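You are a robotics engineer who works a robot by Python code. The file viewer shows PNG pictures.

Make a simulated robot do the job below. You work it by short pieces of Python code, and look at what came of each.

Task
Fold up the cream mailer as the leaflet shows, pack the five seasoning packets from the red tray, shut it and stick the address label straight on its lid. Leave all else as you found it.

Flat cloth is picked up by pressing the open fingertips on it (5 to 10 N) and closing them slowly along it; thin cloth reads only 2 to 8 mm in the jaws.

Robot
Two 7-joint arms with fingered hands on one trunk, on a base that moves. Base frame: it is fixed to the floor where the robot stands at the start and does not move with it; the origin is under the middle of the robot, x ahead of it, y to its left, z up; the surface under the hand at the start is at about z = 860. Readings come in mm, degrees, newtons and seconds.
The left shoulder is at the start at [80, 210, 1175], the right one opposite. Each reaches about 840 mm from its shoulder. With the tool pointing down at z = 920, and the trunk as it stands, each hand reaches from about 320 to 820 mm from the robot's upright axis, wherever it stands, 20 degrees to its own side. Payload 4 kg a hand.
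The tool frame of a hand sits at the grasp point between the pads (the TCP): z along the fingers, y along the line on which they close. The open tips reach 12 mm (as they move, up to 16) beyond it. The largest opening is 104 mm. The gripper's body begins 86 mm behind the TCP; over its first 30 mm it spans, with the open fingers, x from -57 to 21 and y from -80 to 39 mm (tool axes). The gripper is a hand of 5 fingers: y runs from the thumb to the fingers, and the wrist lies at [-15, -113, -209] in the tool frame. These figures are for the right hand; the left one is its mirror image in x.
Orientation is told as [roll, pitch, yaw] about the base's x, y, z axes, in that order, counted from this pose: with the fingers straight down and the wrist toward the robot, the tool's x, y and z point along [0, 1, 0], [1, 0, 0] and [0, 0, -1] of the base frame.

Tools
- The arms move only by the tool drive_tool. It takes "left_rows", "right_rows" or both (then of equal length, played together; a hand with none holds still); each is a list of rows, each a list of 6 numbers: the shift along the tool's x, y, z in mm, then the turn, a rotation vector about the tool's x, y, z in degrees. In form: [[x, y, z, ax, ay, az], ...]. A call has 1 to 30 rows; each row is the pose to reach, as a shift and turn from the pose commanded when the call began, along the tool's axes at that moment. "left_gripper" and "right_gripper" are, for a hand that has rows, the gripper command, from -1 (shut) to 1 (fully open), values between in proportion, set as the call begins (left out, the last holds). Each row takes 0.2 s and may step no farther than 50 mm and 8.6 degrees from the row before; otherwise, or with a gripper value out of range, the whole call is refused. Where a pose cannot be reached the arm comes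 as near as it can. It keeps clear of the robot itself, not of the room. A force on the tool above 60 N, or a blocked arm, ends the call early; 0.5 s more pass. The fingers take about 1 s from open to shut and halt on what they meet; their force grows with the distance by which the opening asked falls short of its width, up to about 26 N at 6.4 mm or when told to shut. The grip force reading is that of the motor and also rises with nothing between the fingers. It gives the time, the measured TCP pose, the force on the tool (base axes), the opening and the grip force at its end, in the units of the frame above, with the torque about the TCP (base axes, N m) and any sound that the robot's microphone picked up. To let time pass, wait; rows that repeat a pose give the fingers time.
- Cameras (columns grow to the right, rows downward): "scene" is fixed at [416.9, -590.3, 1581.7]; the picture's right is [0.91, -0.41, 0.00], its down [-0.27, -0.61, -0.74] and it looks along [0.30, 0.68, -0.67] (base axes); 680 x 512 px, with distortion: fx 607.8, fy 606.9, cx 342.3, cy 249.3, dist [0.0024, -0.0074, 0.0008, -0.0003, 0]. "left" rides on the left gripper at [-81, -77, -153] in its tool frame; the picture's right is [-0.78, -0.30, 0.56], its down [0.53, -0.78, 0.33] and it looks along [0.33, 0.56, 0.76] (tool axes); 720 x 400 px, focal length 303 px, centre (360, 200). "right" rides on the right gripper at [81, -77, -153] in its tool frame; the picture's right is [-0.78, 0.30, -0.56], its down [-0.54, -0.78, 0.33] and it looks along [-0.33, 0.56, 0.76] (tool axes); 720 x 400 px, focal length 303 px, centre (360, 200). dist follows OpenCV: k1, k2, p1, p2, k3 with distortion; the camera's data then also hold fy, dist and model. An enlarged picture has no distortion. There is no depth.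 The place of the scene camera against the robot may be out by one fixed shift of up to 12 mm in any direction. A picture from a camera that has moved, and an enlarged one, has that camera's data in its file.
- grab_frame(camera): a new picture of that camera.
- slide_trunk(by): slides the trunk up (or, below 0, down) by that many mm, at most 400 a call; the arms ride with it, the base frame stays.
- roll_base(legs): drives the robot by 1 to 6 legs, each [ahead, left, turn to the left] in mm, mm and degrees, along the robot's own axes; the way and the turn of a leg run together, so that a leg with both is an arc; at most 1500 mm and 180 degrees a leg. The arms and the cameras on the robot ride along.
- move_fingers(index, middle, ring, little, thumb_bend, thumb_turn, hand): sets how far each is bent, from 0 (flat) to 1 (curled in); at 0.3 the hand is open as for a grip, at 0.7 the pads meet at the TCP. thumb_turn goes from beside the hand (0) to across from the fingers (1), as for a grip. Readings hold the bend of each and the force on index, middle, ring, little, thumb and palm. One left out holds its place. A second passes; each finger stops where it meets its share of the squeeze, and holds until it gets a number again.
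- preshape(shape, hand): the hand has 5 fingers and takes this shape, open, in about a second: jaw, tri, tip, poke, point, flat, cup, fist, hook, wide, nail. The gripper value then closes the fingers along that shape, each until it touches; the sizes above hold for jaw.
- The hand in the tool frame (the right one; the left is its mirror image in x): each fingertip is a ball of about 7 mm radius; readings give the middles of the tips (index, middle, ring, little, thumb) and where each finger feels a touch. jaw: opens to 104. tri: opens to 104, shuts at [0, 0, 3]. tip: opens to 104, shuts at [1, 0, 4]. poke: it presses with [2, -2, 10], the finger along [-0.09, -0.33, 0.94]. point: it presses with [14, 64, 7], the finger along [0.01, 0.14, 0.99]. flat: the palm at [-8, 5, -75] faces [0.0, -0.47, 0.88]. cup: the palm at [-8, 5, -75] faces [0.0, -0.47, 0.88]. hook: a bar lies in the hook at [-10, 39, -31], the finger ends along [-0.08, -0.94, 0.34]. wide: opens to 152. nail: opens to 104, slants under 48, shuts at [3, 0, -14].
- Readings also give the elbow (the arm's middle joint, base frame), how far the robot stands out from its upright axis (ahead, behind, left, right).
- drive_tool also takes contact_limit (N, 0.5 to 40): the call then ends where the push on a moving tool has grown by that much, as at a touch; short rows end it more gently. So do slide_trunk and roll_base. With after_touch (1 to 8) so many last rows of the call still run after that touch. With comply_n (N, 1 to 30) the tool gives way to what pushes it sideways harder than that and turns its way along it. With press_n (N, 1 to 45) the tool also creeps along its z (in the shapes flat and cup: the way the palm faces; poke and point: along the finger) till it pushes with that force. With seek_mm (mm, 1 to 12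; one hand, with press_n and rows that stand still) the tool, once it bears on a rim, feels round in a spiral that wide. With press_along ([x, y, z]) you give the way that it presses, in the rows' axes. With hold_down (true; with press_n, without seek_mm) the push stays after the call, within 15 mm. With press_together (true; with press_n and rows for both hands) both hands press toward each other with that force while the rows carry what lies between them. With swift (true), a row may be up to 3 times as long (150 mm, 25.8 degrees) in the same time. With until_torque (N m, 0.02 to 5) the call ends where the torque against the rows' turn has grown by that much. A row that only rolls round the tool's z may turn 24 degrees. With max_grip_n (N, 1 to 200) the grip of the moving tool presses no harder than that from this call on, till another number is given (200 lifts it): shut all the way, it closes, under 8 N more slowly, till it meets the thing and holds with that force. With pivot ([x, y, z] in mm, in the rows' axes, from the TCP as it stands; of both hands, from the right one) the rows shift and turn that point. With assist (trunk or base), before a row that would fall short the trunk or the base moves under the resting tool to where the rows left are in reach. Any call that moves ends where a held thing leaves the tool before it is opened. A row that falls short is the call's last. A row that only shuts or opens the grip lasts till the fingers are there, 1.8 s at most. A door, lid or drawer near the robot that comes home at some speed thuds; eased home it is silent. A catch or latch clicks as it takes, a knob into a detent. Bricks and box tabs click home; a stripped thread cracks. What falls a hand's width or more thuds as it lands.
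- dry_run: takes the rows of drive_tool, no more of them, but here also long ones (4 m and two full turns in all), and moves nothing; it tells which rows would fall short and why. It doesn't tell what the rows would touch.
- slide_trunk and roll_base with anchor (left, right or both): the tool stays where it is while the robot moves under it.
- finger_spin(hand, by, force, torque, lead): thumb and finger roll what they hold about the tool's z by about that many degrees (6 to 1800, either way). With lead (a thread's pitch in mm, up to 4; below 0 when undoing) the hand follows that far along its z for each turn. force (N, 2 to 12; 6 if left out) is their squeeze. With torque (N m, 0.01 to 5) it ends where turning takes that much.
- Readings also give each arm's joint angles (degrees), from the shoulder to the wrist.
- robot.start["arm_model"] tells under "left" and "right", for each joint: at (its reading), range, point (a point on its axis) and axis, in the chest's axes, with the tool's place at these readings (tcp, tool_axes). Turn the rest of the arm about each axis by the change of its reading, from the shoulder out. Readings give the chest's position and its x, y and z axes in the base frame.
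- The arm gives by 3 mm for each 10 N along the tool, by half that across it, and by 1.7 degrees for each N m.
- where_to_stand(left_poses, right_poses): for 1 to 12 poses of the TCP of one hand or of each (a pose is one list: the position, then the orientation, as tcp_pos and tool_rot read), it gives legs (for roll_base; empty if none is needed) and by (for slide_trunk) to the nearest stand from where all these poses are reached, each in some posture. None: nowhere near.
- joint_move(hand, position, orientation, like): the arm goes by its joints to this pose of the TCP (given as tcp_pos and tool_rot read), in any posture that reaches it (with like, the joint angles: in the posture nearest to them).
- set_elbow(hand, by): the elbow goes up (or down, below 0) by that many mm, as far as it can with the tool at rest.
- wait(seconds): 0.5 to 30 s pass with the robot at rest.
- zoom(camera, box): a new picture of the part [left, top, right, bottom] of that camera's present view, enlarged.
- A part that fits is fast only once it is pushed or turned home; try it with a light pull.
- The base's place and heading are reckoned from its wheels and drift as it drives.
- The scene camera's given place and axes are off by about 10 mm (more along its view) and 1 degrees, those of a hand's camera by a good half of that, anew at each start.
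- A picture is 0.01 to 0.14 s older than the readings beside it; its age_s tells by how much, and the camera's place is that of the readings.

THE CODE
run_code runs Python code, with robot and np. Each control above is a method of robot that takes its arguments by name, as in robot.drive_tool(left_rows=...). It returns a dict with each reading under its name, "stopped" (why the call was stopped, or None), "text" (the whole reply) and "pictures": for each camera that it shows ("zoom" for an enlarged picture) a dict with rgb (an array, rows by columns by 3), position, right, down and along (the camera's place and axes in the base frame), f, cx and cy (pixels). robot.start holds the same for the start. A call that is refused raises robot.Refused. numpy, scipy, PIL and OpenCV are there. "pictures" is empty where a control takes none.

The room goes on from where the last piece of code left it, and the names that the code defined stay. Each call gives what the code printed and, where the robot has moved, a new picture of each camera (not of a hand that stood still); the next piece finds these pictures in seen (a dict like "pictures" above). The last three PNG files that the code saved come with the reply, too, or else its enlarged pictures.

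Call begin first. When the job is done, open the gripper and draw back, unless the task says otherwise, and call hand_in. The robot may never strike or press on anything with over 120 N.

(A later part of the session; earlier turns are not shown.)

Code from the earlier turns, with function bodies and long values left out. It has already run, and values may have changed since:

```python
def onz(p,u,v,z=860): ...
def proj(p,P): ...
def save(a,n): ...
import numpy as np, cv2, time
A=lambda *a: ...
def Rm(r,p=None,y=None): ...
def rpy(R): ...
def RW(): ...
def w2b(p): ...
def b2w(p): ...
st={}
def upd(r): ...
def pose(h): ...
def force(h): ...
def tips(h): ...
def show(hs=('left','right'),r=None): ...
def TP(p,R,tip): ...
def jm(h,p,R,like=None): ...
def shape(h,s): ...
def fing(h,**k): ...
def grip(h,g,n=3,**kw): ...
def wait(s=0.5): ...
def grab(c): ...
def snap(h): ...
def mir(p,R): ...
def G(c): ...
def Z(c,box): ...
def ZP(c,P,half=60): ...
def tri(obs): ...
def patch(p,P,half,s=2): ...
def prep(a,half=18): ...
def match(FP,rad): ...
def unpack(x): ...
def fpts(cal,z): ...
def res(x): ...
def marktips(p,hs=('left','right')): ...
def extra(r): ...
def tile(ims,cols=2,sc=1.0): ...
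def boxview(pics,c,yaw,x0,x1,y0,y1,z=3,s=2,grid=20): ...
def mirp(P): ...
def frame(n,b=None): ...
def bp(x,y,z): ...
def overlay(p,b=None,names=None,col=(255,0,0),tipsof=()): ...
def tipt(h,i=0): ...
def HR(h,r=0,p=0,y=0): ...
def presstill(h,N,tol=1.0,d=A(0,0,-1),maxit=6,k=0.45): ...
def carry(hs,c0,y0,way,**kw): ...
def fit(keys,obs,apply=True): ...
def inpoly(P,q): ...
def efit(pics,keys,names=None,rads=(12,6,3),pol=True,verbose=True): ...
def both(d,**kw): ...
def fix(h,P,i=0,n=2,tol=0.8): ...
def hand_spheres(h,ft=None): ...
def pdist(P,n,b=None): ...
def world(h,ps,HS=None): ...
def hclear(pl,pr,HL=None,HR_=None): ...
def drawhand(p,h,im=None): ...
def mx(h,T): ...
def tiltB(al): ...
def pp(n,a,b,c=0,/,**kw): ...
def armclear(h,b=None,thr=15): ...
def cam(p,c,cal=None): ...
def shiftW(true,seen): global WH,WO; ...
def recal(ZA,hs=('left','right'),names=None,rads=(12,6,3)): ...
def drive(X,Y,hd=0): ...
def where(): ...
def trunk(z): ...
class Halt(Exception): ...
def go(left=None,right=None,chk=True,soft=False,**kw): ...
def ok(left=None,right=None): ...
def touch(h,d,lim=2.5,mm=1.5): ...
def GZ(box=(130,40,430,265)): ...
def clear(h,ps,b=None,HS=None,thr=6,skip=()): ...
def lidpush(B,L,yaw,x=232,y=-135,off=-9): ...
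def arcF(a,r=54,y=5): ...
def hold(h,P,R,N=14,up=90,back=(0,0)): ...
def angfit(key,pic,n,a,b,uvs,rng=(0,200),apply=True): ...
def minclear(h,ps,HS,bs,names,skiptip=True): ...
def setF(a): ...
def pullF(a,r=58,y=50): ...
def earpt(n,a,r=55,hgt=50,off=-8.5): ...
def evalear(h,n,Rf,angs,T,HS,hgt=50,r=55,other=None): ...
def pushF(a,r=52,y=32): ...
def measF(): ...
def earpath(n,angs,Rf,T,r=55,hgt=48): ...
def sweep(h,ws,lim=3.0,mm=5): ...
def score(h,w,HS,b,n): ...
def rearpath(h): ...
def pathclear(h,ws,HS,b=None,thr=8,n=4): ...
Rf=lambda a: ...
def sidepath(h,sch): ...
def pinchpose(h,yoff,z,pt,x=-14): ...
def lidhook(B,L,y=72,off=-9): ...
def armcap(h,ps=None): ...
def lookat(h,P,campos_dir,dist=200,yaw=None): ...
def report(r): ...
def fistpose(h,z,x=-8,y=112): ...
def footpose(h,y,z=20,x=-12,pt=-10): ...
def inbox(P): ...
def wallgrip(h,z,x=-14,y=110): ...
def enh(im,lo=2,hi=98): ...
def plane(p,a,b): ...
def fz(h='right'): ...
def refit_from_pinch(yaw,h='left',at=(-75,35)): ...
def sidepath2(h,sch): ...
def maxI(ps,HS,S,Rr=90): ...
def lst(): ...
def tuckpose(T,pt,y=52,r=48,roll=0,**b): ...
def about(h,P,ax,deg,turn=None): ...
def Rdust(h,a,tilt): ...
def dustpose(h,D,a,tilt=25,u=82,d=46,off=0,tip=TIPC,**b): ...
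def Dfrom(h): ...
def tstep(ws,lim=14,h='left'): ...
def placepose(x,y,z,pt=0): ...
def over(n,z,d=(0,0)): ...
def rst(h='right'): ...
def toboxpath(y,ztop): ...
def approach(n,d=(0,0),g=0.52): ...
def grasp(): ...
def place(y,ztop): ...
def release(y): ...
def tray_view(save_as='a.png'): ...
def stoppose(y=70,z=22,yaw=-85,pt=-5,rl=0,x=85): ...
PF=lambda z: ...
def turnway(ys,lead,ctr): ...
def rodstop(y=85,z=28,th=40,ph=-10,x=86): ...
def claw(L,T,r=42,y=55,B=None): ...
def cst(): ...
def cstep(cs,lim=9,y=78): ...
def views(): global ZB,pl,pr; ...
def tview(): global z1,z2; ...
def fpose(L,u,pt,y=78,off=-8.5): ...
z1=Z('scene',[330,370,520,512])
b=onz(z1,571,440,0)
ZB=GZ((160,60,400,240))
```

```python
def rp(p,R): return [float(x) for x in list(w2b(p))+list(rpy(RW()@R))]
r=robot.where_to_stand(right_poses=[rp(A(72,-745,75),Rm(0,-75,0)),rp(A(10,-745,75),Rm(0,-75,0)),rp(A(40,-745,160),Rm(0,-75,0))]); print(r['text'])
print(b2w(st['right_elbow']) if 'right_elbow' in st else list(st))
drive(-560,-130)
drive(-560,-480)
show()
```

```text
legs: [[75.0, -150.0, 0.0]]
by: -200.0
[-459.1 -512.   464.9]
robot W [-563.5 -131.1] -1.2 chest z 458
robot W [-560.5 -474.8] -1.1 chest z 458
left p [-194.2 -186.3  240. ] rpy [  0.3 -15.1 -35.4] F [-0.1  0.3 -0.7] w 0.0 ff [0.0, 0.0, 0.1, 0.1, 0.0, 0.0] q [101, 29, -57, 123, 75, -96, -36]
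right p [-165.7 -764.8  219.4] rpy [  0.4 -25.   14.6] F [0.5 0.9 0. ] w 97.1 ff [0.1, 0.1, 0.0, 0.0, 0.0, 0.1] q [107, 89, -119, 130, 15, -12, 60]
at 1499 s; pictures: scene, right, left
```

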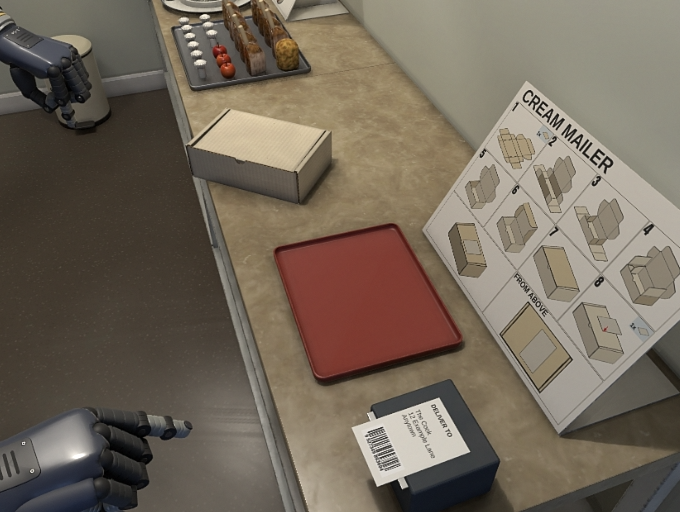

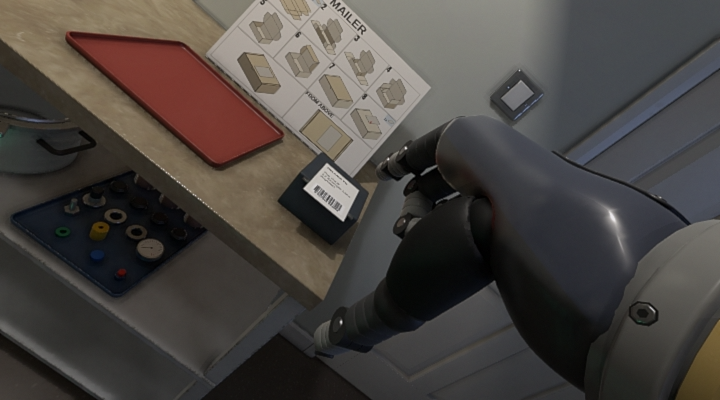

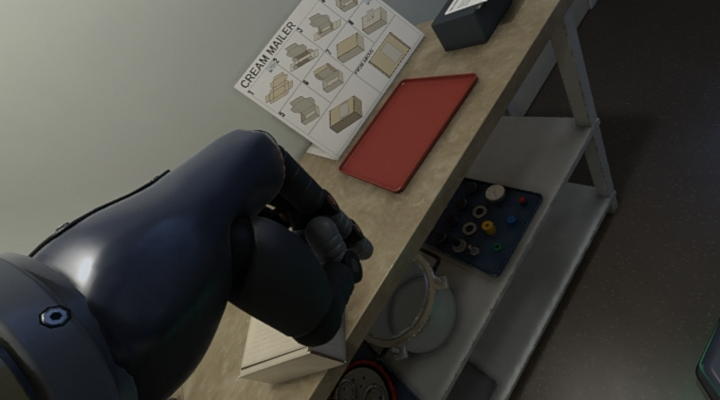

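```python
trunk(380)
jm('right',A(-70,-745,160),Rm(0,-55,0),like=[5,10,-15,105,5,-70,5])
show('right'); print(b2w(st['right_elbow']))
pr1=ZP('right',A(110,-742,76),70); save(pr1['rgb'],'a.png')
zs=Z('scene',[330,370,520,512])
```

```text
Traceback (most recent call last):
  File "code220", line 2, in <module>
    jm('right',A(-70,-745,160),Rm(0,-55,0),like=[5,10,-15,105,5,-70,5])
    ~~^^^^^^^^^^^^^^^^^^^^^^^^^^^^^^^^^^^^^^^^^^^^^^^^^^^^^^^^^^^^^^^^^
Refused: it found no way there; nothing moved
at 1502 s; pictures: scene, right, left
```

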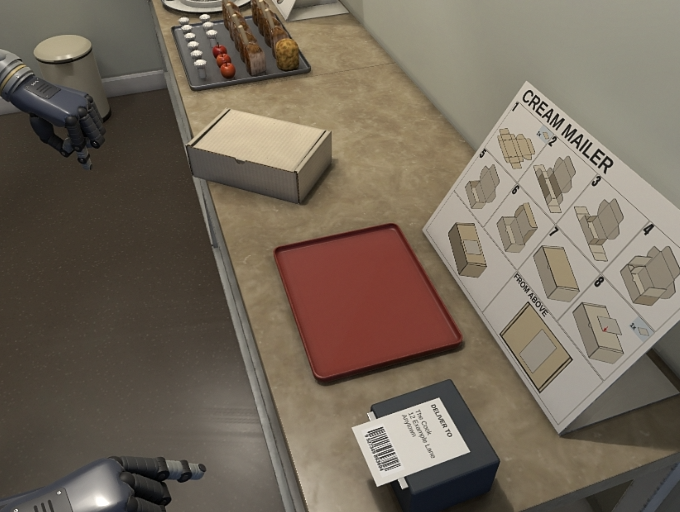

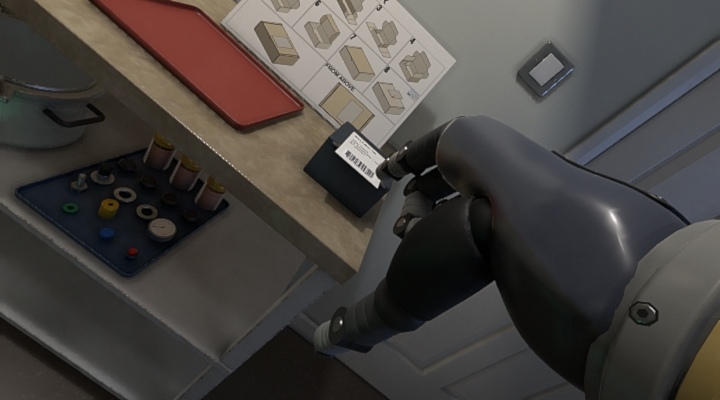

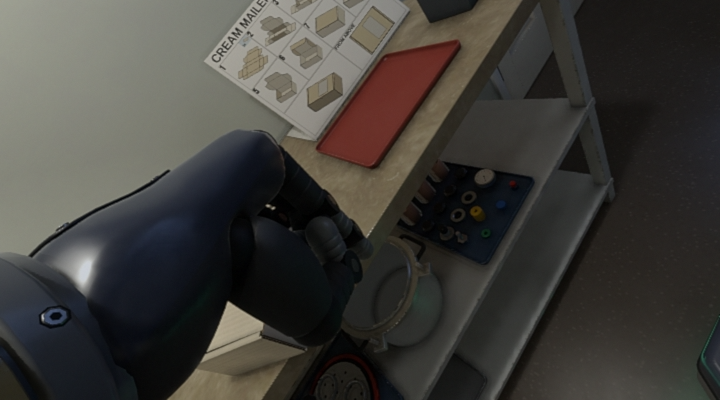

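```python
go(right=(A(-20,-745,220),Rm(0,-30,5)))
show('right'); print(b2w(st['right_elbow']))
r=upd(robot.set_elbow(hand='right',by=-250)); report(r)
show('right'); print(b2w(st['right_elbow']))
```

```text
right p [ -20.6 -746.1  220.8] rpy [  0.3 -30.1   4.7] F [ 0.8 -0.   0.5] w 97.1 ff [0.0, 0.0, 0.0, 0.0, 0.0, 0.1] q [76, 89, -98, 117, 25, -37, 70]
[-439.9 -983.2  378.1]
right p [ -20.4 -745.5  219.6] rpy [  0.1 -30.1   4.9] F [0.1 0.1 0. ] w 97.1 ff [0.0, 0.0, 0.0, 0.0, 0.0, 0.0] q [62, 36, -54, 117, 30, -66, 8]
[-424.3 -845.2  132.5]
at 1508 s; pictures: scene, right
```

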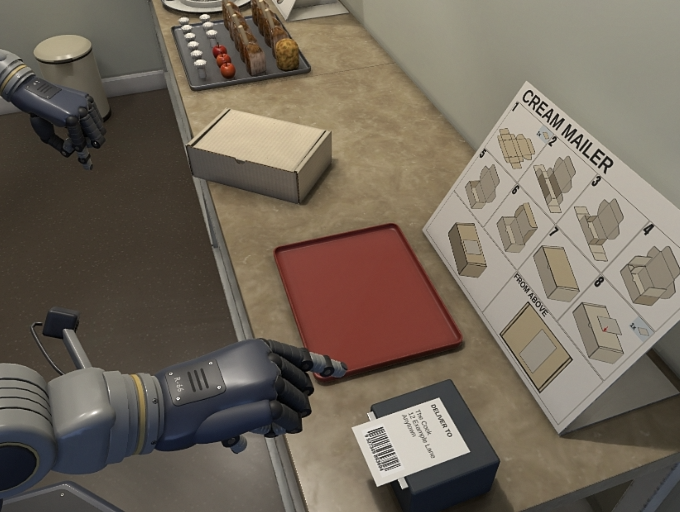

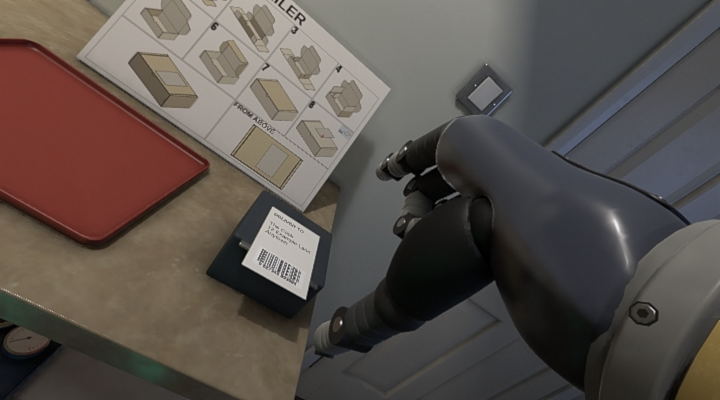

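```python
v1=Z('right',[190,180,370,330]); save(v1['rgb'],'a.png')
lf=Z('right',[215,105,395,215]); save(lf['rgb'],'c.png')
go(right=(A(-10,-800,140),Rm(0,-40,0)),hold=2)
show('right')
v2=ZP('right',A(110,-742,76),130); save(v2['rgb'],'b.png')
```

```text
right p [  -9.5 -801.1  139.2] rpy [ -0.1 -40.2  -0.2] F [ 0.4 -0.3 -0.4] w 97.1 ff [0.0, 0.1, 0.1, 0.0, 0.1, 0.0] q [80, 14, -61, 108, 36, -40, -21]
at 1513 s; pictures: scene, right, a.png, c.png, b.png
```

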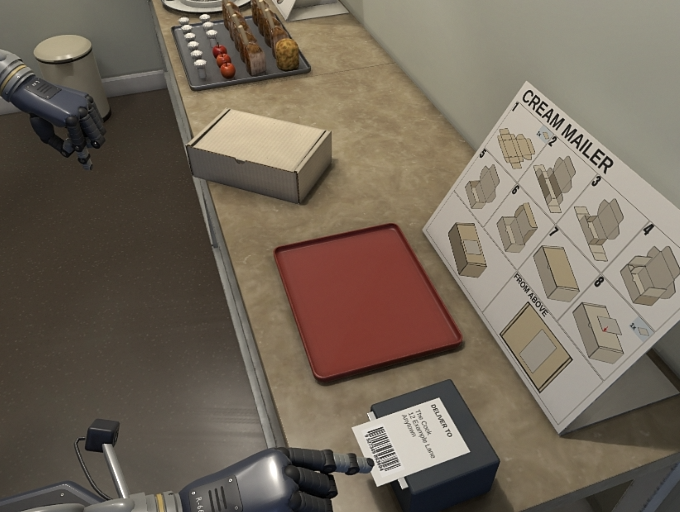

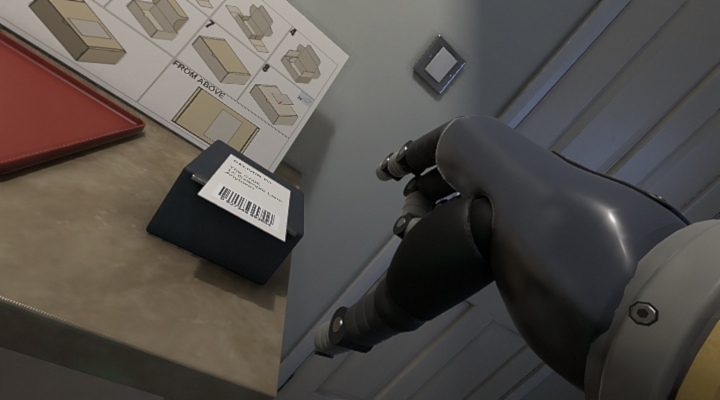

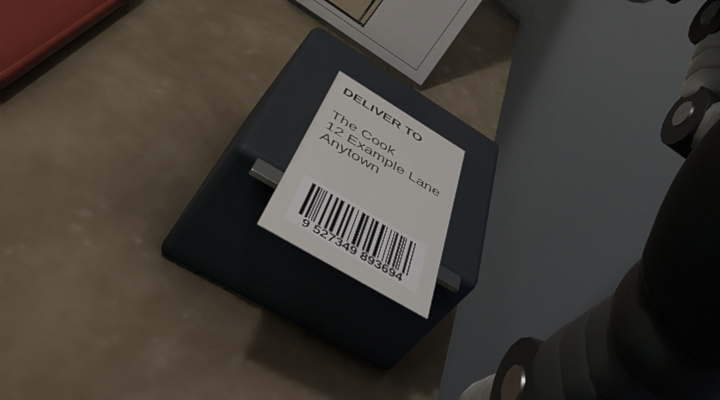

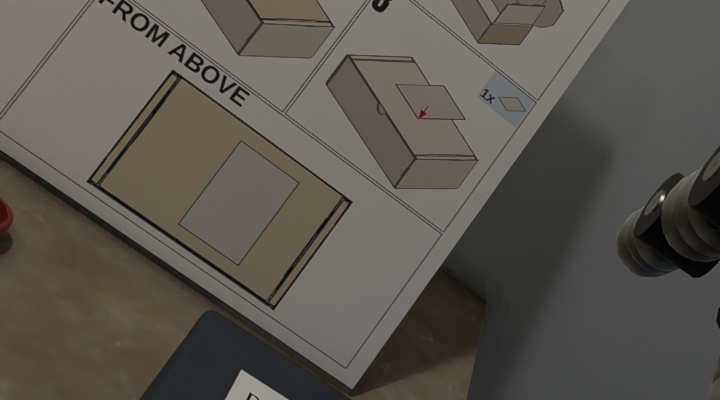

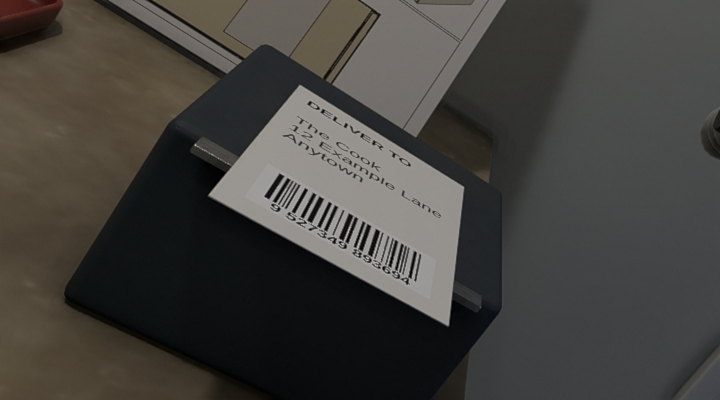

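```python
c1=[(257.5,224.5),(339,71.5),(465,151),(428.5,318)]
c2=[(209,196.5),(299.5,85.5),(464,187.5),(449,325.5)]
cs=[(78,208),(391,101),(502,294),(169,419)]
LC=np.array([tri([(v1,a),(v2,b)]) for a,b in zip(c1,c2)]); print(LC)
print(np.array([tri([(v1,a),(v2,b),(z1,c)]) for a,b,c in zip(c1,c2,cs)]))
print([np.linalg.norm(LC[i]-LC[(i+1)%4]).round(1) for i in range(4)])
print('bar',tri([(v1,(249,172)),(v2,(191,150))]),tri([(v1,(459,292)),(v2,(480,309))]))
print('disp base corner',onz(v1,163,252,0),onz(v2,66,298,0))
H=cv2.getPerspectiveTransform(np.float32([(88,182),(175,71),(352,202),(275,309)]),np.float32([(-76.5,118),(76.5,118),(76.5,-118),(-76.5,-118)]))
print(cv2.perspectiveTransform(np.float32([[(179,224),(241,141),(299,183),(238,265)]]),H))
```

```text
[[  58.7 -705.1   76.1]
 [ 171.6 -701.5   77. ]
 [ 175.1 -777.9   77. ]
 [  61.1 -781.5   76.9]]
[[  63.  -705.1   73.1]
 [ 177.1 -701.6   74.3]
 [ 179.  -778.5   75.3]
 [  64.9 -782.4   74.6]]
[np.float64(113.0), np.float64(76.5), np.float64(114.0), np.float64(76.4)]
bar [  83.  -692.2   73.4] [  83.7 -792.4   76.1]
disp base corner [  93.4 -684.2   -0. ] [  94.7 -684.2    0. ]
[[[-58.6  19.5]
  [ 57.1  20.1]
  [ 57.5 -57.3]
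  [-59.1 -56.6]]]
at 1513 s; pictures: none, as the robot has not moved
```

```python
go(right=(A(0,-760,130),Rm(0,-70,0)),hold=1)
for g in (-0.3,-0.6,-1):
    grip('right',g,n=6,max_grip_n=8); print(g,st['right_width'],st['right_fingertips'],st['right_finger forces'],[ (k,st[k]) for k in st if k.startswith('right') and 'bend' in k])
show('right')
save(ZP('right',pose('right')[0],70)['rgb'],'a.png')
save(ZP('scene',pose('right')[0],70)['rgb'],'b.png')
save(ZP('left',pose('right')[0],70)['rgb'],'c.png')
```

```text
-0.3 35.1 [[0.1, 24.9, 4.6], [-8.7, -3.7, -47.0], [-24.5, -7.3, -55.9], [-35.7, -7.4, -61.5], [-0.4, -25.8, 3.1]] [0.0, 0.0, 0.0, 0.0, 0.1, 0.1] [('right_bend', [0.55, 0.93, 0.95, 0.96, 0.57, 1.0])]
-0.6 18.0 [[0.2, 16.5, 3.6], [-8.7, -3.7, -47.0], [-25.1, -6.4, -56.3], [-36.7, -8.3, -62.0], [-0.4, -17.8, 2.7]] [0.1, 0.0, 0.1, 0.1, 0.1, 0.0] [('right_bend', [0.61, 0.93, 0.95, 0.96, 0.63, 1.0])]
-1 0.3 [[1.9, 3.2, 4.2], [-8.4, -4.6, -56.7], [-23.8, -6.8, -64.2], [-36.0, -8.2, -69.0], [-0.2, -6.0, 2.2]] [0.1, 0.0, 0.1, 0.0, 0.0, 0.0] [('right_bend', [0.7, 1.0, 1.0, 1.0, 0.7, 1.0])]
right p [   1.1 -758.8  130.4] rpy [  0.2 -69.7   0.1] F [-0.2  0.2  0.1] w 0.3 ff [0.1, 0.0, 0.1, 0.0, 0.0, 0.0] q [90, -9, -63, 92, 117, -33, -121]
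at 1523 s; pictures: scene, right, a.png, b.png, c.png
```

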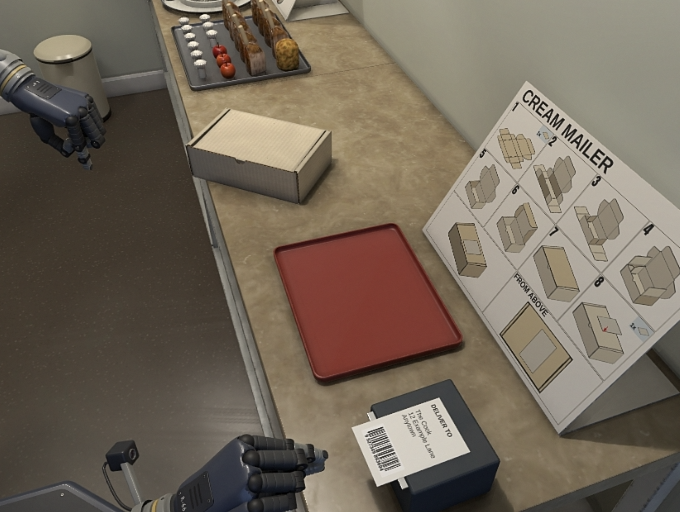

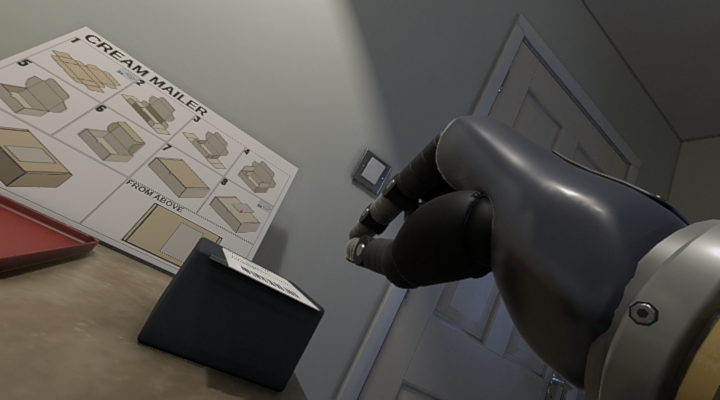

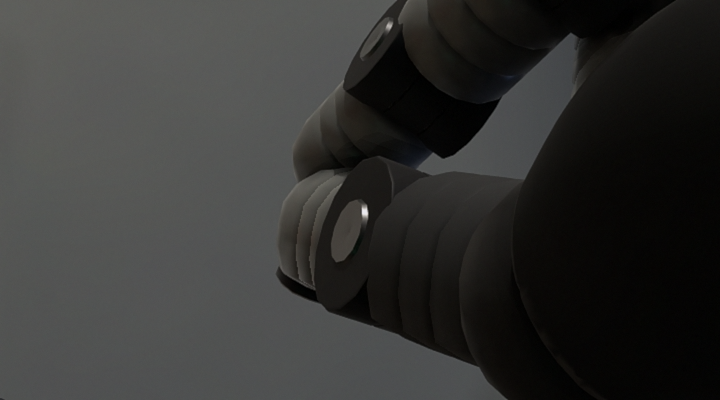

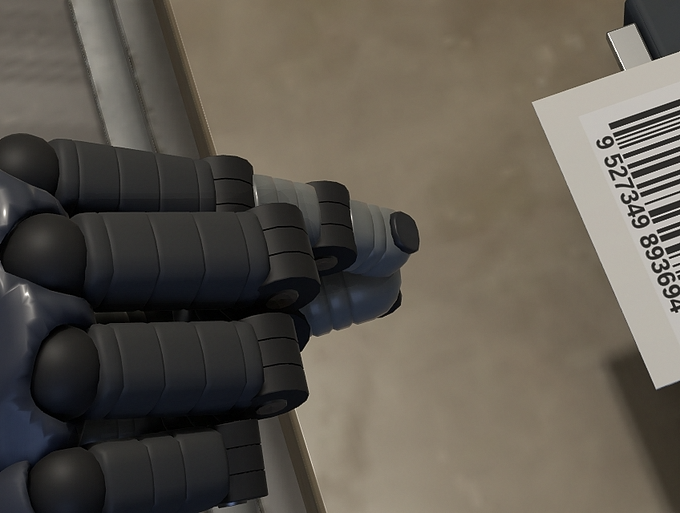

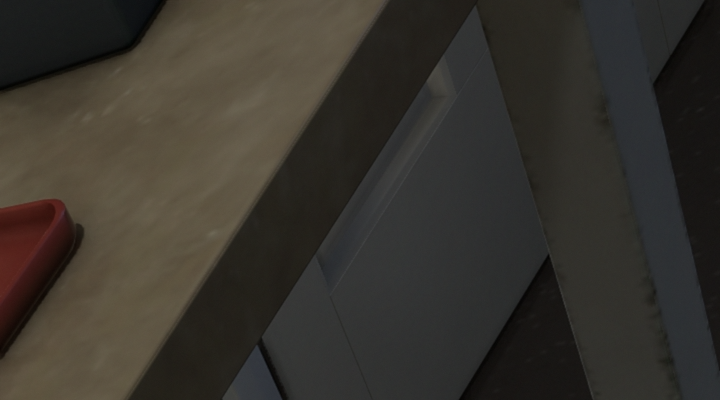

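```python
shape('right','tri')
for g in (-1,-0.45):
    grip('right',g,n=6,max_grip_n=10); print(g,st['right_width'],st['right_fingertips'])
RL=Rm(0,-86,1.8)
print(ok(right=[(A(0,-744,130),RL),(A(10,-745,78),RL),(A(66,-743.3,77),RL),(A(30,-743.3,130),RL)]))
print({k:v for k,v in clear('right',(A(66,-743.3,77),RL),thr=60).items() if k=='table'})
print(b2w(st['right_elbow']))
```

```text
-1 21.8 [[8.4, 54.9, 4.4], [-9.2, 3.7, 4.1], [-25.2, -6.8, -54.8], [-36.1, -8.2, -62.2], [0.6, -6.1, 3.0]]
-0.45 28.2 [[9.4, 21.1, 4.5], [-9.0, 20.6, 3.7], [-25.2, -6.8, -54.8], [-36.1, -8.2, -62.2], [0.2, -22.6, 3.3]]
ok
{'table': ('wrist', 22)}
[-501.5 -631.4   83.2]
at 1533 s; pictures: scene, right
```

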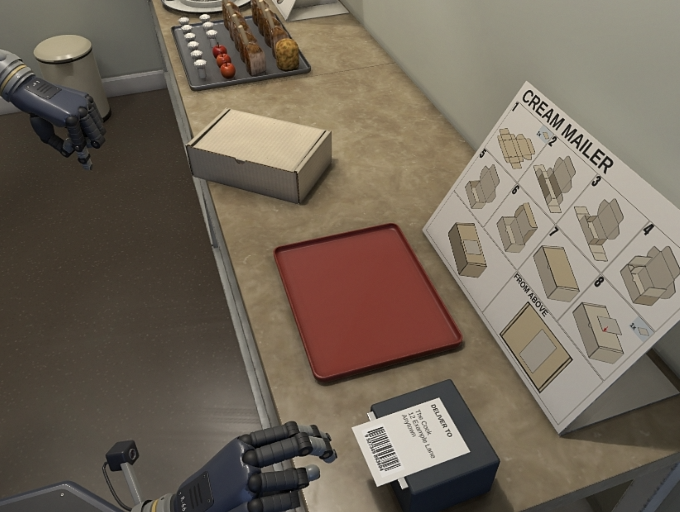

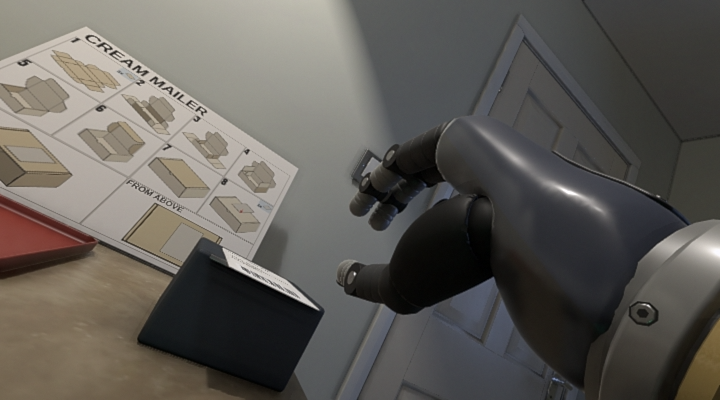

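```python
for g in (-1,-0.5):
    grip('right',g,n=6,max_grip_n=10); print(g,st['right_width'],st['right_fingertips'])
go(right=[(A(0,-744,130),RL),(A(30,-744,78),RL)],hold=2,mm=15)
show('right'); print(b2w(st['right_elbow']))
v3=ZP('right',A(70,-742,76),110); save(v3['rgb'],'a.png')
zs=Z('scene',[300,390,460,510]); save(marktips(zs,('right',)),'b.png')
```

```text
-1 0.1 [[8.9, 4.6, 4.0], [-10.3, 1.5, 4.0], [-25.1, -6.2, -64.1], [-36.4, -6.9, -69.1], [0.8, -2.1, 1.7]]
-0.5 23.4 [[9.0, 20.3, 3.9], [-8.6, 20.2, 4.2], [-25.3, -6.8, -56.2], [-36.3, -8.3, -61.7], [0.6, -21.2, 2.6]]
right p [  29.8 -742.4   79.1] rpy [ -6.3 -86.    8.2] F [-0.4 -0.   0.1] w 23.1 ff [0.1, 0.0, 0.0, 0.0, 0.0, 0.0] q [19, 8, -6, 59, 165, -58, -163]
[-463.8 -699.2   81.7]
at 1540 s; pictures: scene, right, a.png, b.png
```

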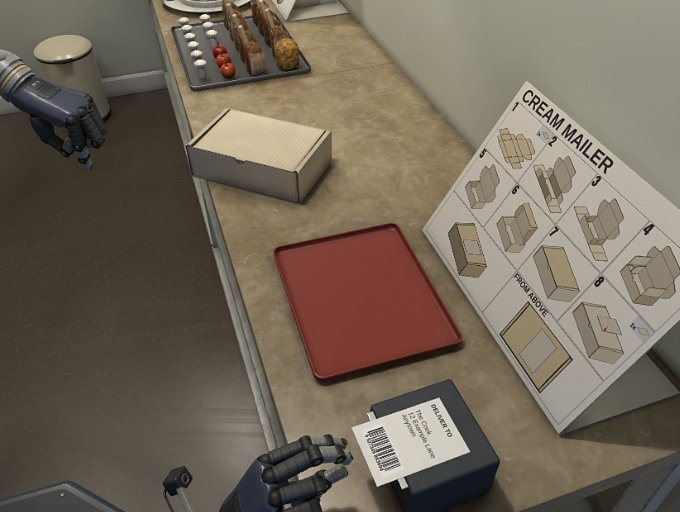

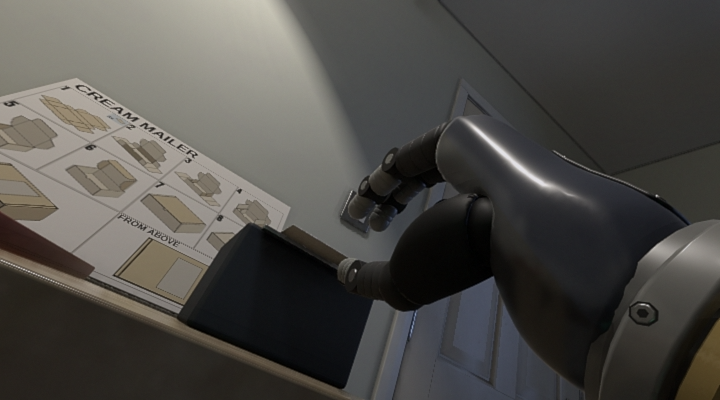

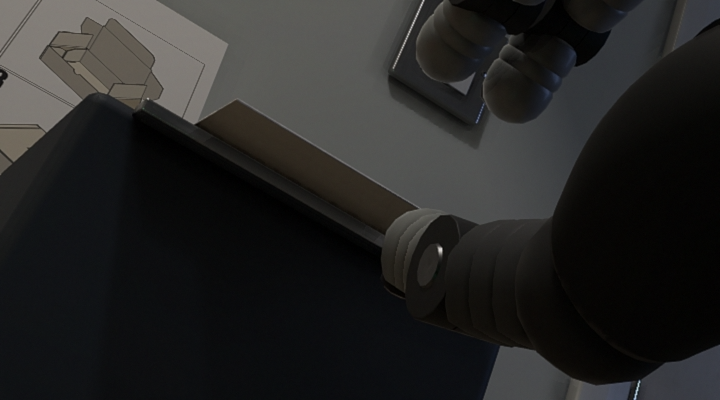

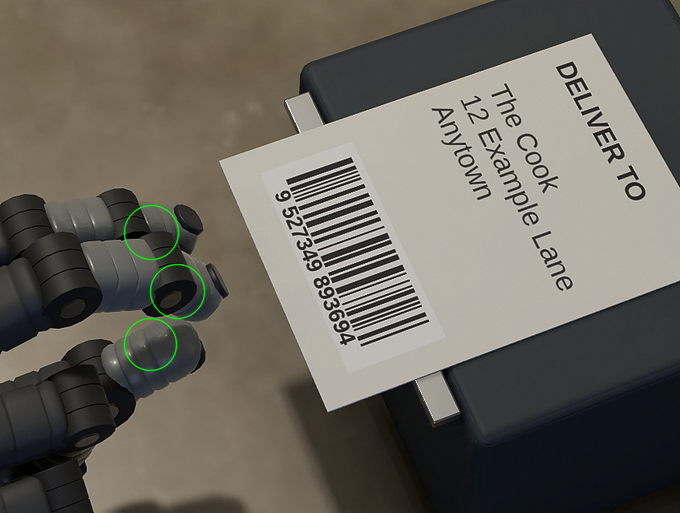

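```python
print(tri([(v1,c1[0]),(v2,c2[0]),(v3,(239,100))]),tri([(v1,c1[0]),(v3,(239,100))]),proj(v3,LC[0]))
print(ok(right=[(A(-10,-744,110),RL),(A(-70,-744,200),RL)]))
go(right=[(A(-10,-744,110),RL),(A(-70,-744,200),RL)])
show('right')
q=np.array(st['right_joint angles']); lk=q.copy(); lk[4]-=180; lk[5]*=-1; lk[6]+=180; print(lk)
try: jm('right',A(-70,-744,200),RL,like=lk)
except Exception as e: print(e)
show('right')
```

```text
[  57.7 -705.2   76.9] [  57.6 -705.    76.9] [234.7 103.9]
ok
right p [ -73.3 -744.9  197.8] rpy [  4.6 -85.6  -2.7] F [-0.3 -0.  -0.1] w 23.1 ff [0.0, 0.1, 0.0, 0.0, 0.0, 0.0] q [19, -14, 2, 101, 150, -42, -143]
[ 19.3 -13.8   1.6 101.1 -29.7  41.8  37. ]
right p [ -70.  -744.9  200.1] rpy [  2.  -86.1  -0.2] F [-0.1 -0.8 -0.6] w 23.1 ff [0.0, 0.1, 0.0, 0.0, 0.0, 0.1] q [17, -13, 3, 101, -29, 41, 36]
at 1547 s; pictures: scene, right
```

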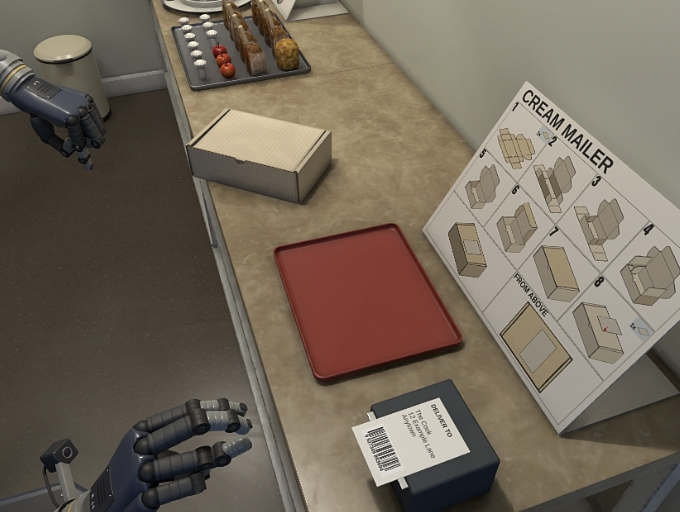

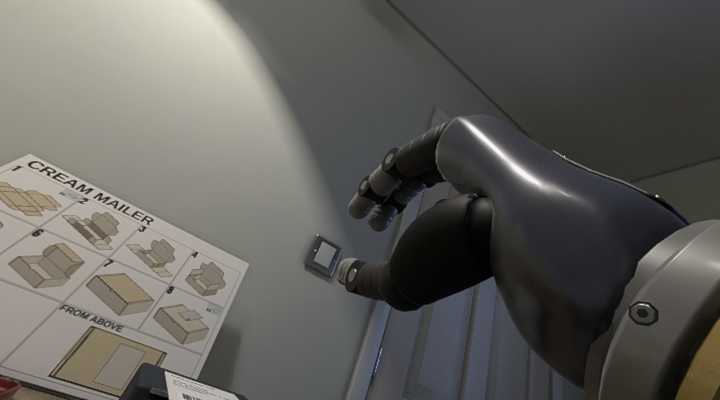

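```python
go(right=[(A(-10,-744,110),RL),(A(30,-743.5,77),RL)],mm=20,hold=1)
r=go(right=(A(65,-743.3,77),RL),mm=4,contact_limit=2,hold=1)
show('right'); print(tips('right'))
v3=ZP('right',A(70,-742,76),110); save(v3['rgb'],'a.png')
zs=Z('scene',[300,390,460,510]); save(zs['rgb'],'b.png')
```

```text
right p [  62.1 -744.5   77.2] rpy [  1.9 -86.1  -0. ] F [ 0.8  1.  -0.2] w 23.1 ff [0.0, 0.0, 0.1, 0.1, 0.0, 0.0] q [14, 15, -2, 50, -14, 60, 16]
[[  67.  -735.4   97.2]
 [  67.9 -753.    97. ]
 [   6.4 -771.7   74.2]
 [   1.2 -782.8   73. ]
 [  63.2 -743.8   55.9]]
at 1553 s; pictures: scene, right, a.png, b.png
```

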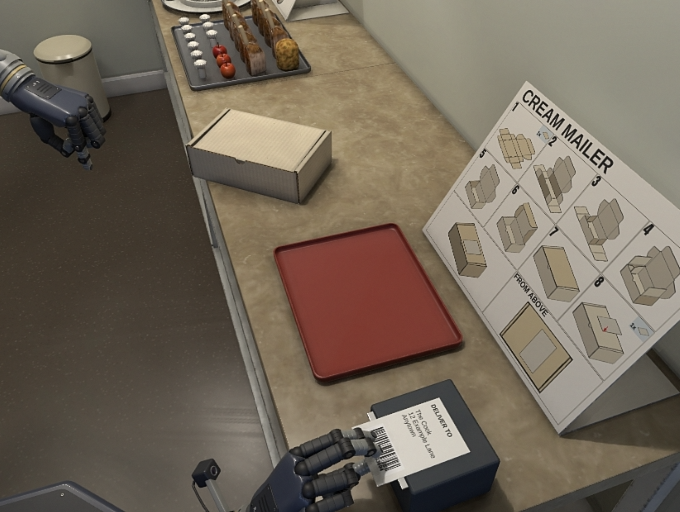

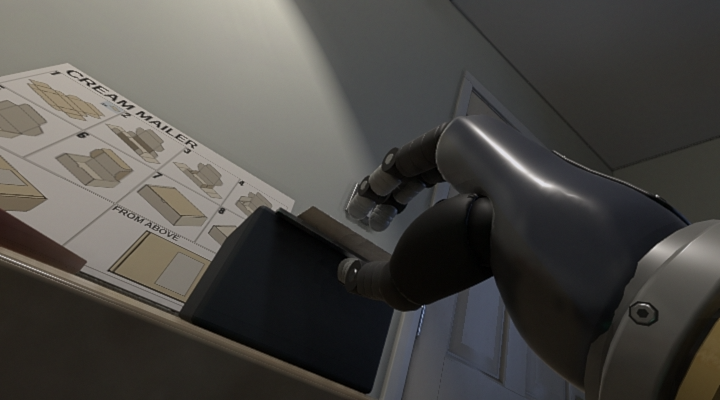

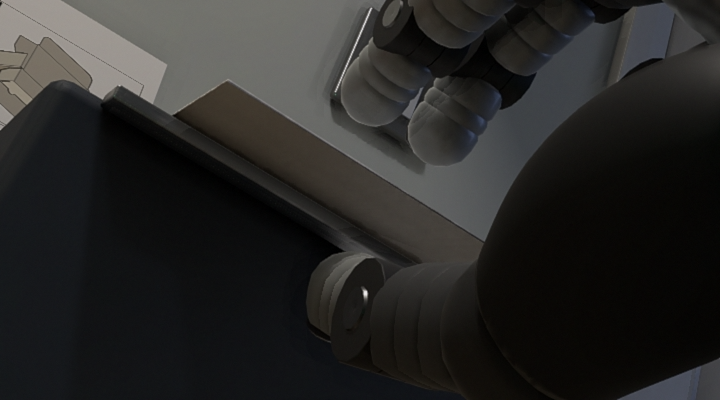

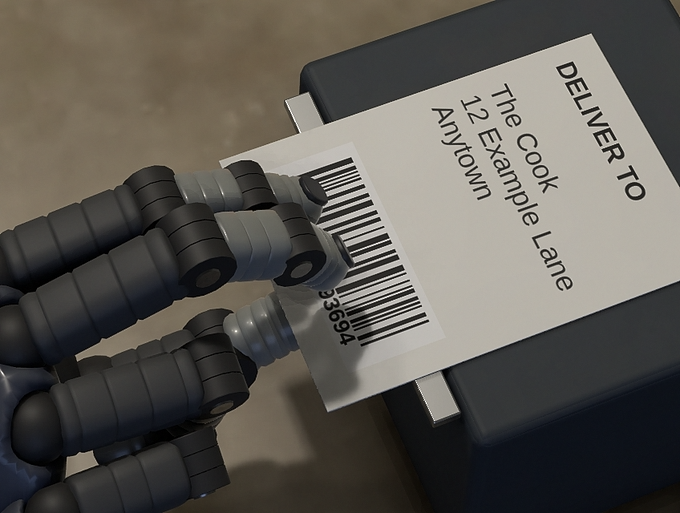

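```python
r=go(right=(A(68,-743.5,77),RL),mm=2,contact_limit=2,hold=2)
show('right'); print(tips('right'))
grip('right',-0.75,n=5,max_grip_n=10); show('right'); print(tips('right'))
v3=ZP('right',A(70,-742,76),110); save(v3['rgb'],'a.png')
```

```text
right p [  68.2 -744.3   77.2] rpy [  1.8 -86.1  -0. ] F [-0.8  0.4 -0.4] w 23.1 ff [0.0, 0.1, 0.0, 0.1, 0.1, 0.0] q [14, 16, -2, 49, -13, 60, 15]
[[  73.2 -735.1   97.2]
 [  74.  -752.7   97. ]
 [  12.5 -771.3   74.2]
 [   7.2 -782.5   73. ]
 [  69.3 -743.6   55.9]]
right p [  68.1 -744.3   77.2] rpy [  1.8 -86.1  -0. ] F [ 0.1 -0.2  0.2] w 11.6 ff [0.1, 0.0, 0.0, 0.1, 0.0, 0.0] q [14, 16, -2, 49, -13, 60, 15]
[[  72.6 -734.8   90.5]
 [  72.8 -753.3   90.7]
 [  12.4 -771.3   74.2]
 [   7.1 -782.5   73. ]
 [  69.9 -743.9   63.3]]
at 1555 s; pictures: scene, right, a.png
```

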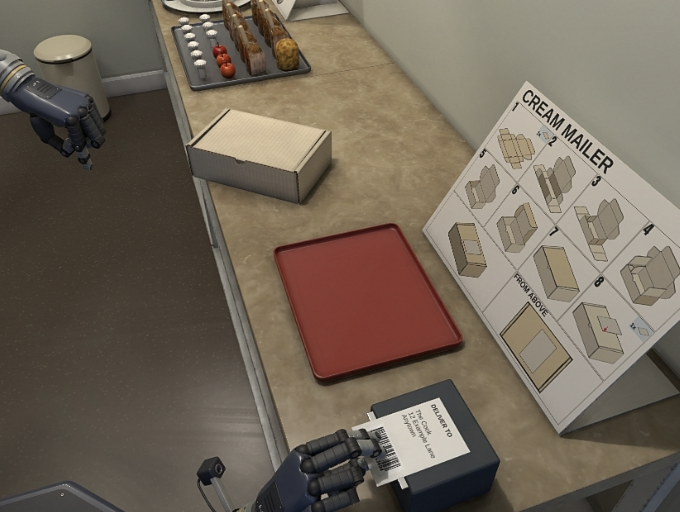

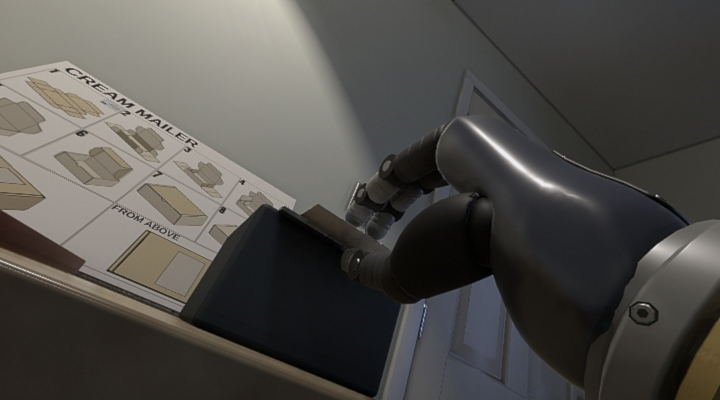

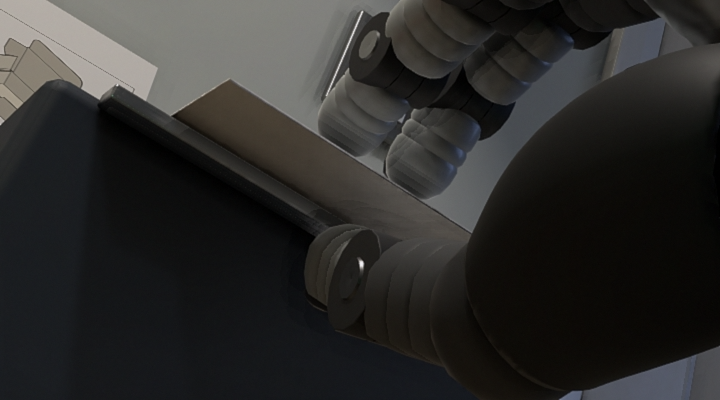

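```python
r=grip('right',-1,n=6,max_grip_n=10); show('right'); print(tips('right'),st['right_fingertips'],st['right_torque'])
print([ (k,st[k]) for k in st if k.startswith('right') and ('touch' in k or 'grip' in k)])
v3=ZP('right',A(70,-742,76),110); save(v3['rgb'],'a.png')
zs=Z('scene',[320,380,496,512]); save(zs['rgb'],'b.png')
```

```text
right p [  68.3 -744.3   77.4] rpy [  2.1 -86.   -0.2] F [ 0.6 -1.   0.8] w 0.2 ff [5.4, 3.9, 0.0, 0.0, 8.8, 0.0] q [14, 16, -2, 49, -13, 60, 15]
[[  72.3 -734.9   81.3]
 [  73.2 -753.    80. ]
 [   5.8 -771.4   74.5]
 [   1.5 -782.6   74.4]
 [  70.9 -743.7   69.8]] [[9.2, 4.2, 4.0], [-8.9, 2.9, 4.4], [-25.1, -7.2, -63.0], [-36.1, -7.6, -67.6], [0.4, -7.4, 3.2]] [0.04, 0.02, 0.01]
[('right_gripper_force', 9.9), ('right_touch', [[9.2, -1.5, 5.2], [-9.0, -0.7, 3.7], None, None, [0.3, -2.4, 3.4]])]
at 1557 s; pictures: scene, right, a.png, b.png
```

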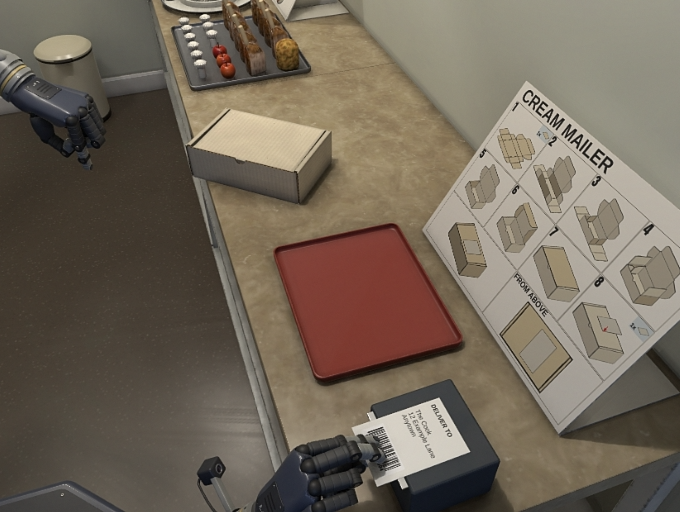

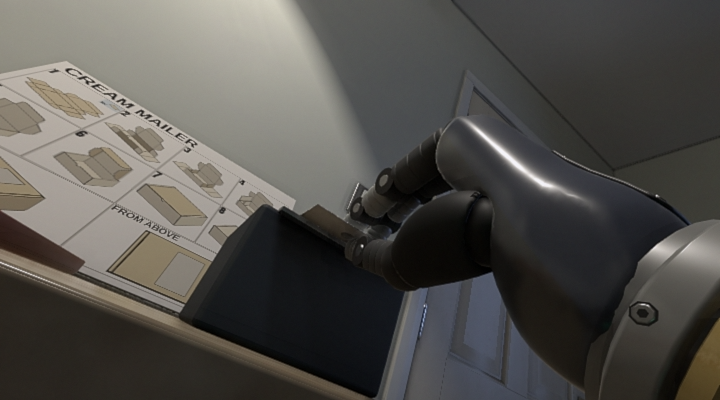

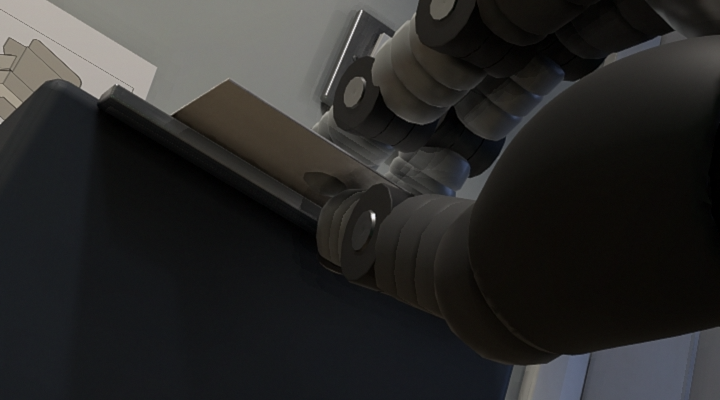

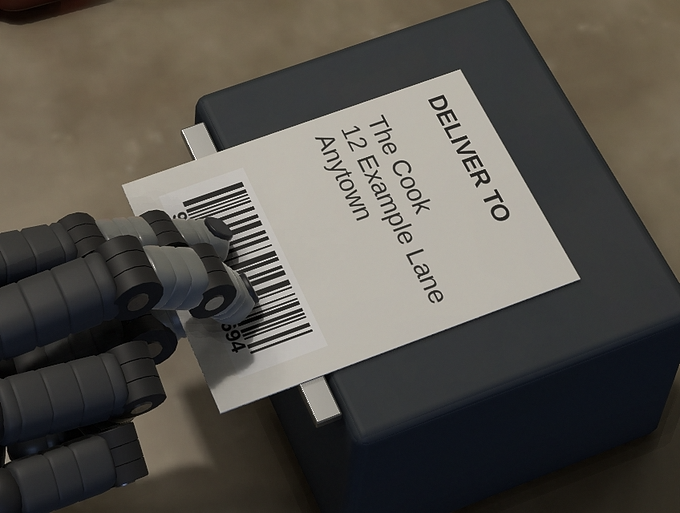

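```python
for p in [(67,-744,79),(65,-744,82),(62,-744,86)]:
    r=go(right=(A(*p),RL),mm=2,hold=2,soft=True)
    show('right'); print(st['right_torque'],st['right_touch'])
    if r['stopped'] or np.linalg.norm(force('right'))>5: break
v3=ZP('right',A(70,-742,76),110); save(v3['rgb'],'a.png')
zs=Z('scene',[320,380,496,512]); save(zs['rgb'],'b.png')
```

```text
right p [  68.8 -743.8   78.9] rpy [  1.9 -86.1  -0. ] F [ 0.3 -0.1 -0.1] w 0.2 ff [5.1, 3.9, 0.0, 0.0, 9.0, 0.1] q [14, 16, -2, 50, -13, 59, 15]
[0.0, -0.05, -0.01] [[9.2, -0.6, 3.7], [-9.4, -0.9, 3.8], None, None, [0.3, -1.8, 3.1]]
right p [  64.1 -743.3   82. ] rpy [ -1.2 -85.6   2.7] F [ 0.4 -0.1 -0.3] w 0.2 ff [5.2, 3.9, 0.0, 0.0, 8.9, 0.0] q [14, 14, -2, 52, -14, 58, 15]
[0.0, 0.01, 0.02] [[8.8, -0.9, 4.2], [-8.6, -1.0, 3.9], None, None, [-0.7, -2.0, 3.2]]
right p [  61.4 -744.6   85.8] rpy [ -4.5 -86.    6.5] F [-0.2  0.1 -1.4] w 0.2 ff [4.9, 4.2, 0.1, 0.0, 9.0, 0.1] q [14, 14, -3, 53, -14, 58, 16]
[-0.01, 0.0, 0.01] [[9.1, -1.1, 3.4], [-9.4, -1.0, 4.6], None, None, [-0.4, -1.4, 2.7]]
at 1560 s; pictures: scene, right, a.png, b.png
```

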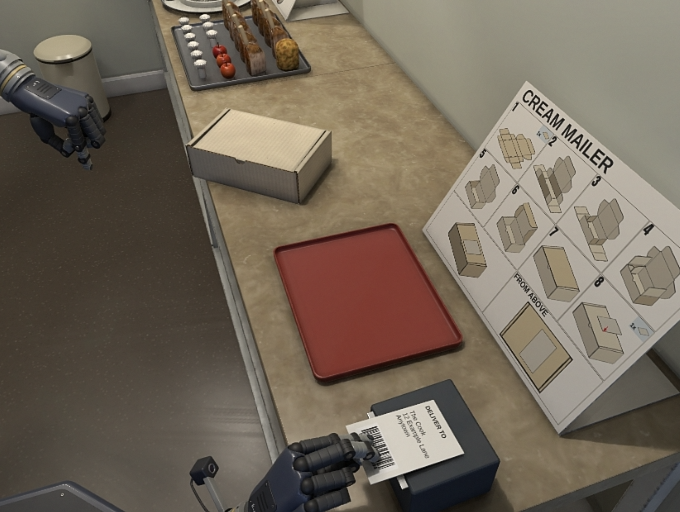

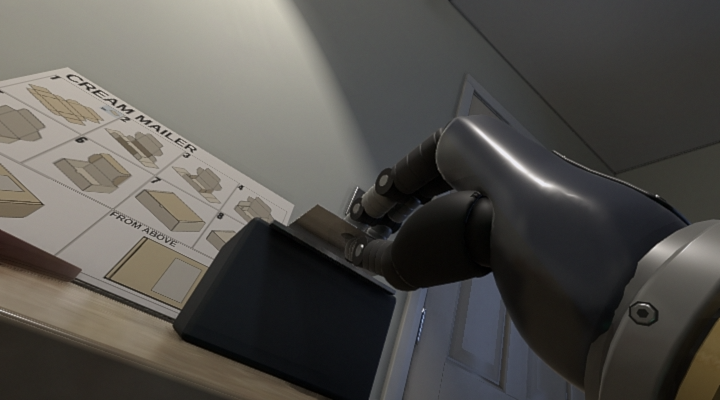

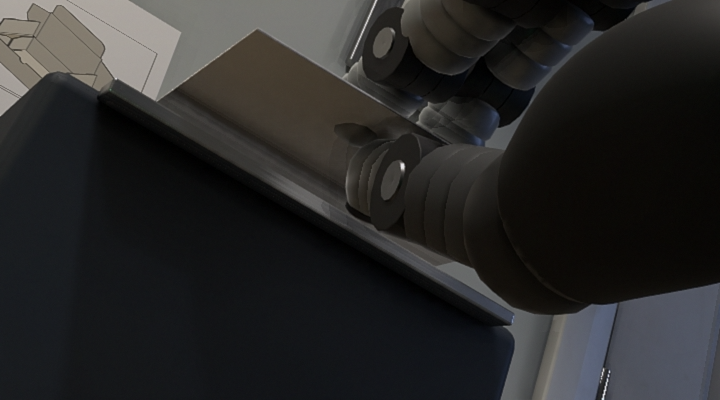

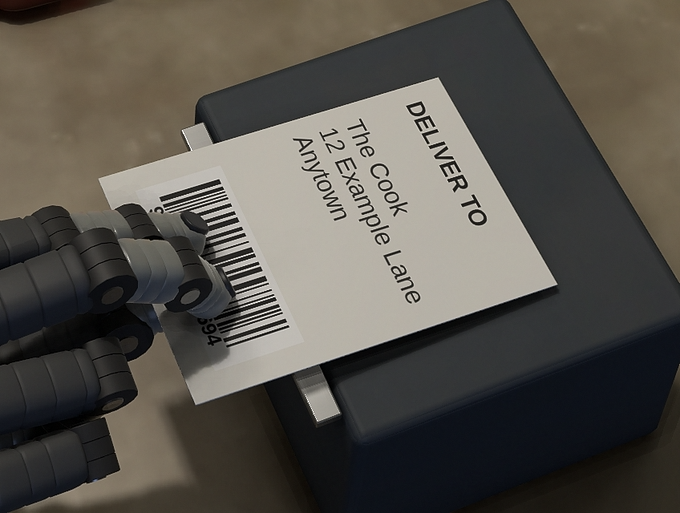

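```python
go(right=[(A(55,-744,105),RL),(A(30,-730,160),RL)],mm=8,hold=2)
show('right'); print(st['right_torque'],st['right_touch'])
v3=ZP('right',pose('right')[0]+A(45,0,0),130); save(v3['rgb'],'a.png')
zs=ZP('scene',pose('right')[0]+A(45,0,0),100); save(zs['rgb'],'b.png')
```

```text
right p [  32.4 -728.6  157.9] rpy [  1.8 -86.   -0.5] F [-0.2 -0.4 -0.7] w 0.2 ff [5.3, 4.4, 0.1, 0.0, 9.7, 0.0] q [14, 5, -3, 78, -16, 43, 19]
[-0.01, -0.01, 0.02] [[8.7, -0.8, 3.3], [-9.0, 0.5, 3.5], None, None, [-0.2, -1.5, 2.8]]
at 1563 s; pictures: scene, right, a.png, b.png
```

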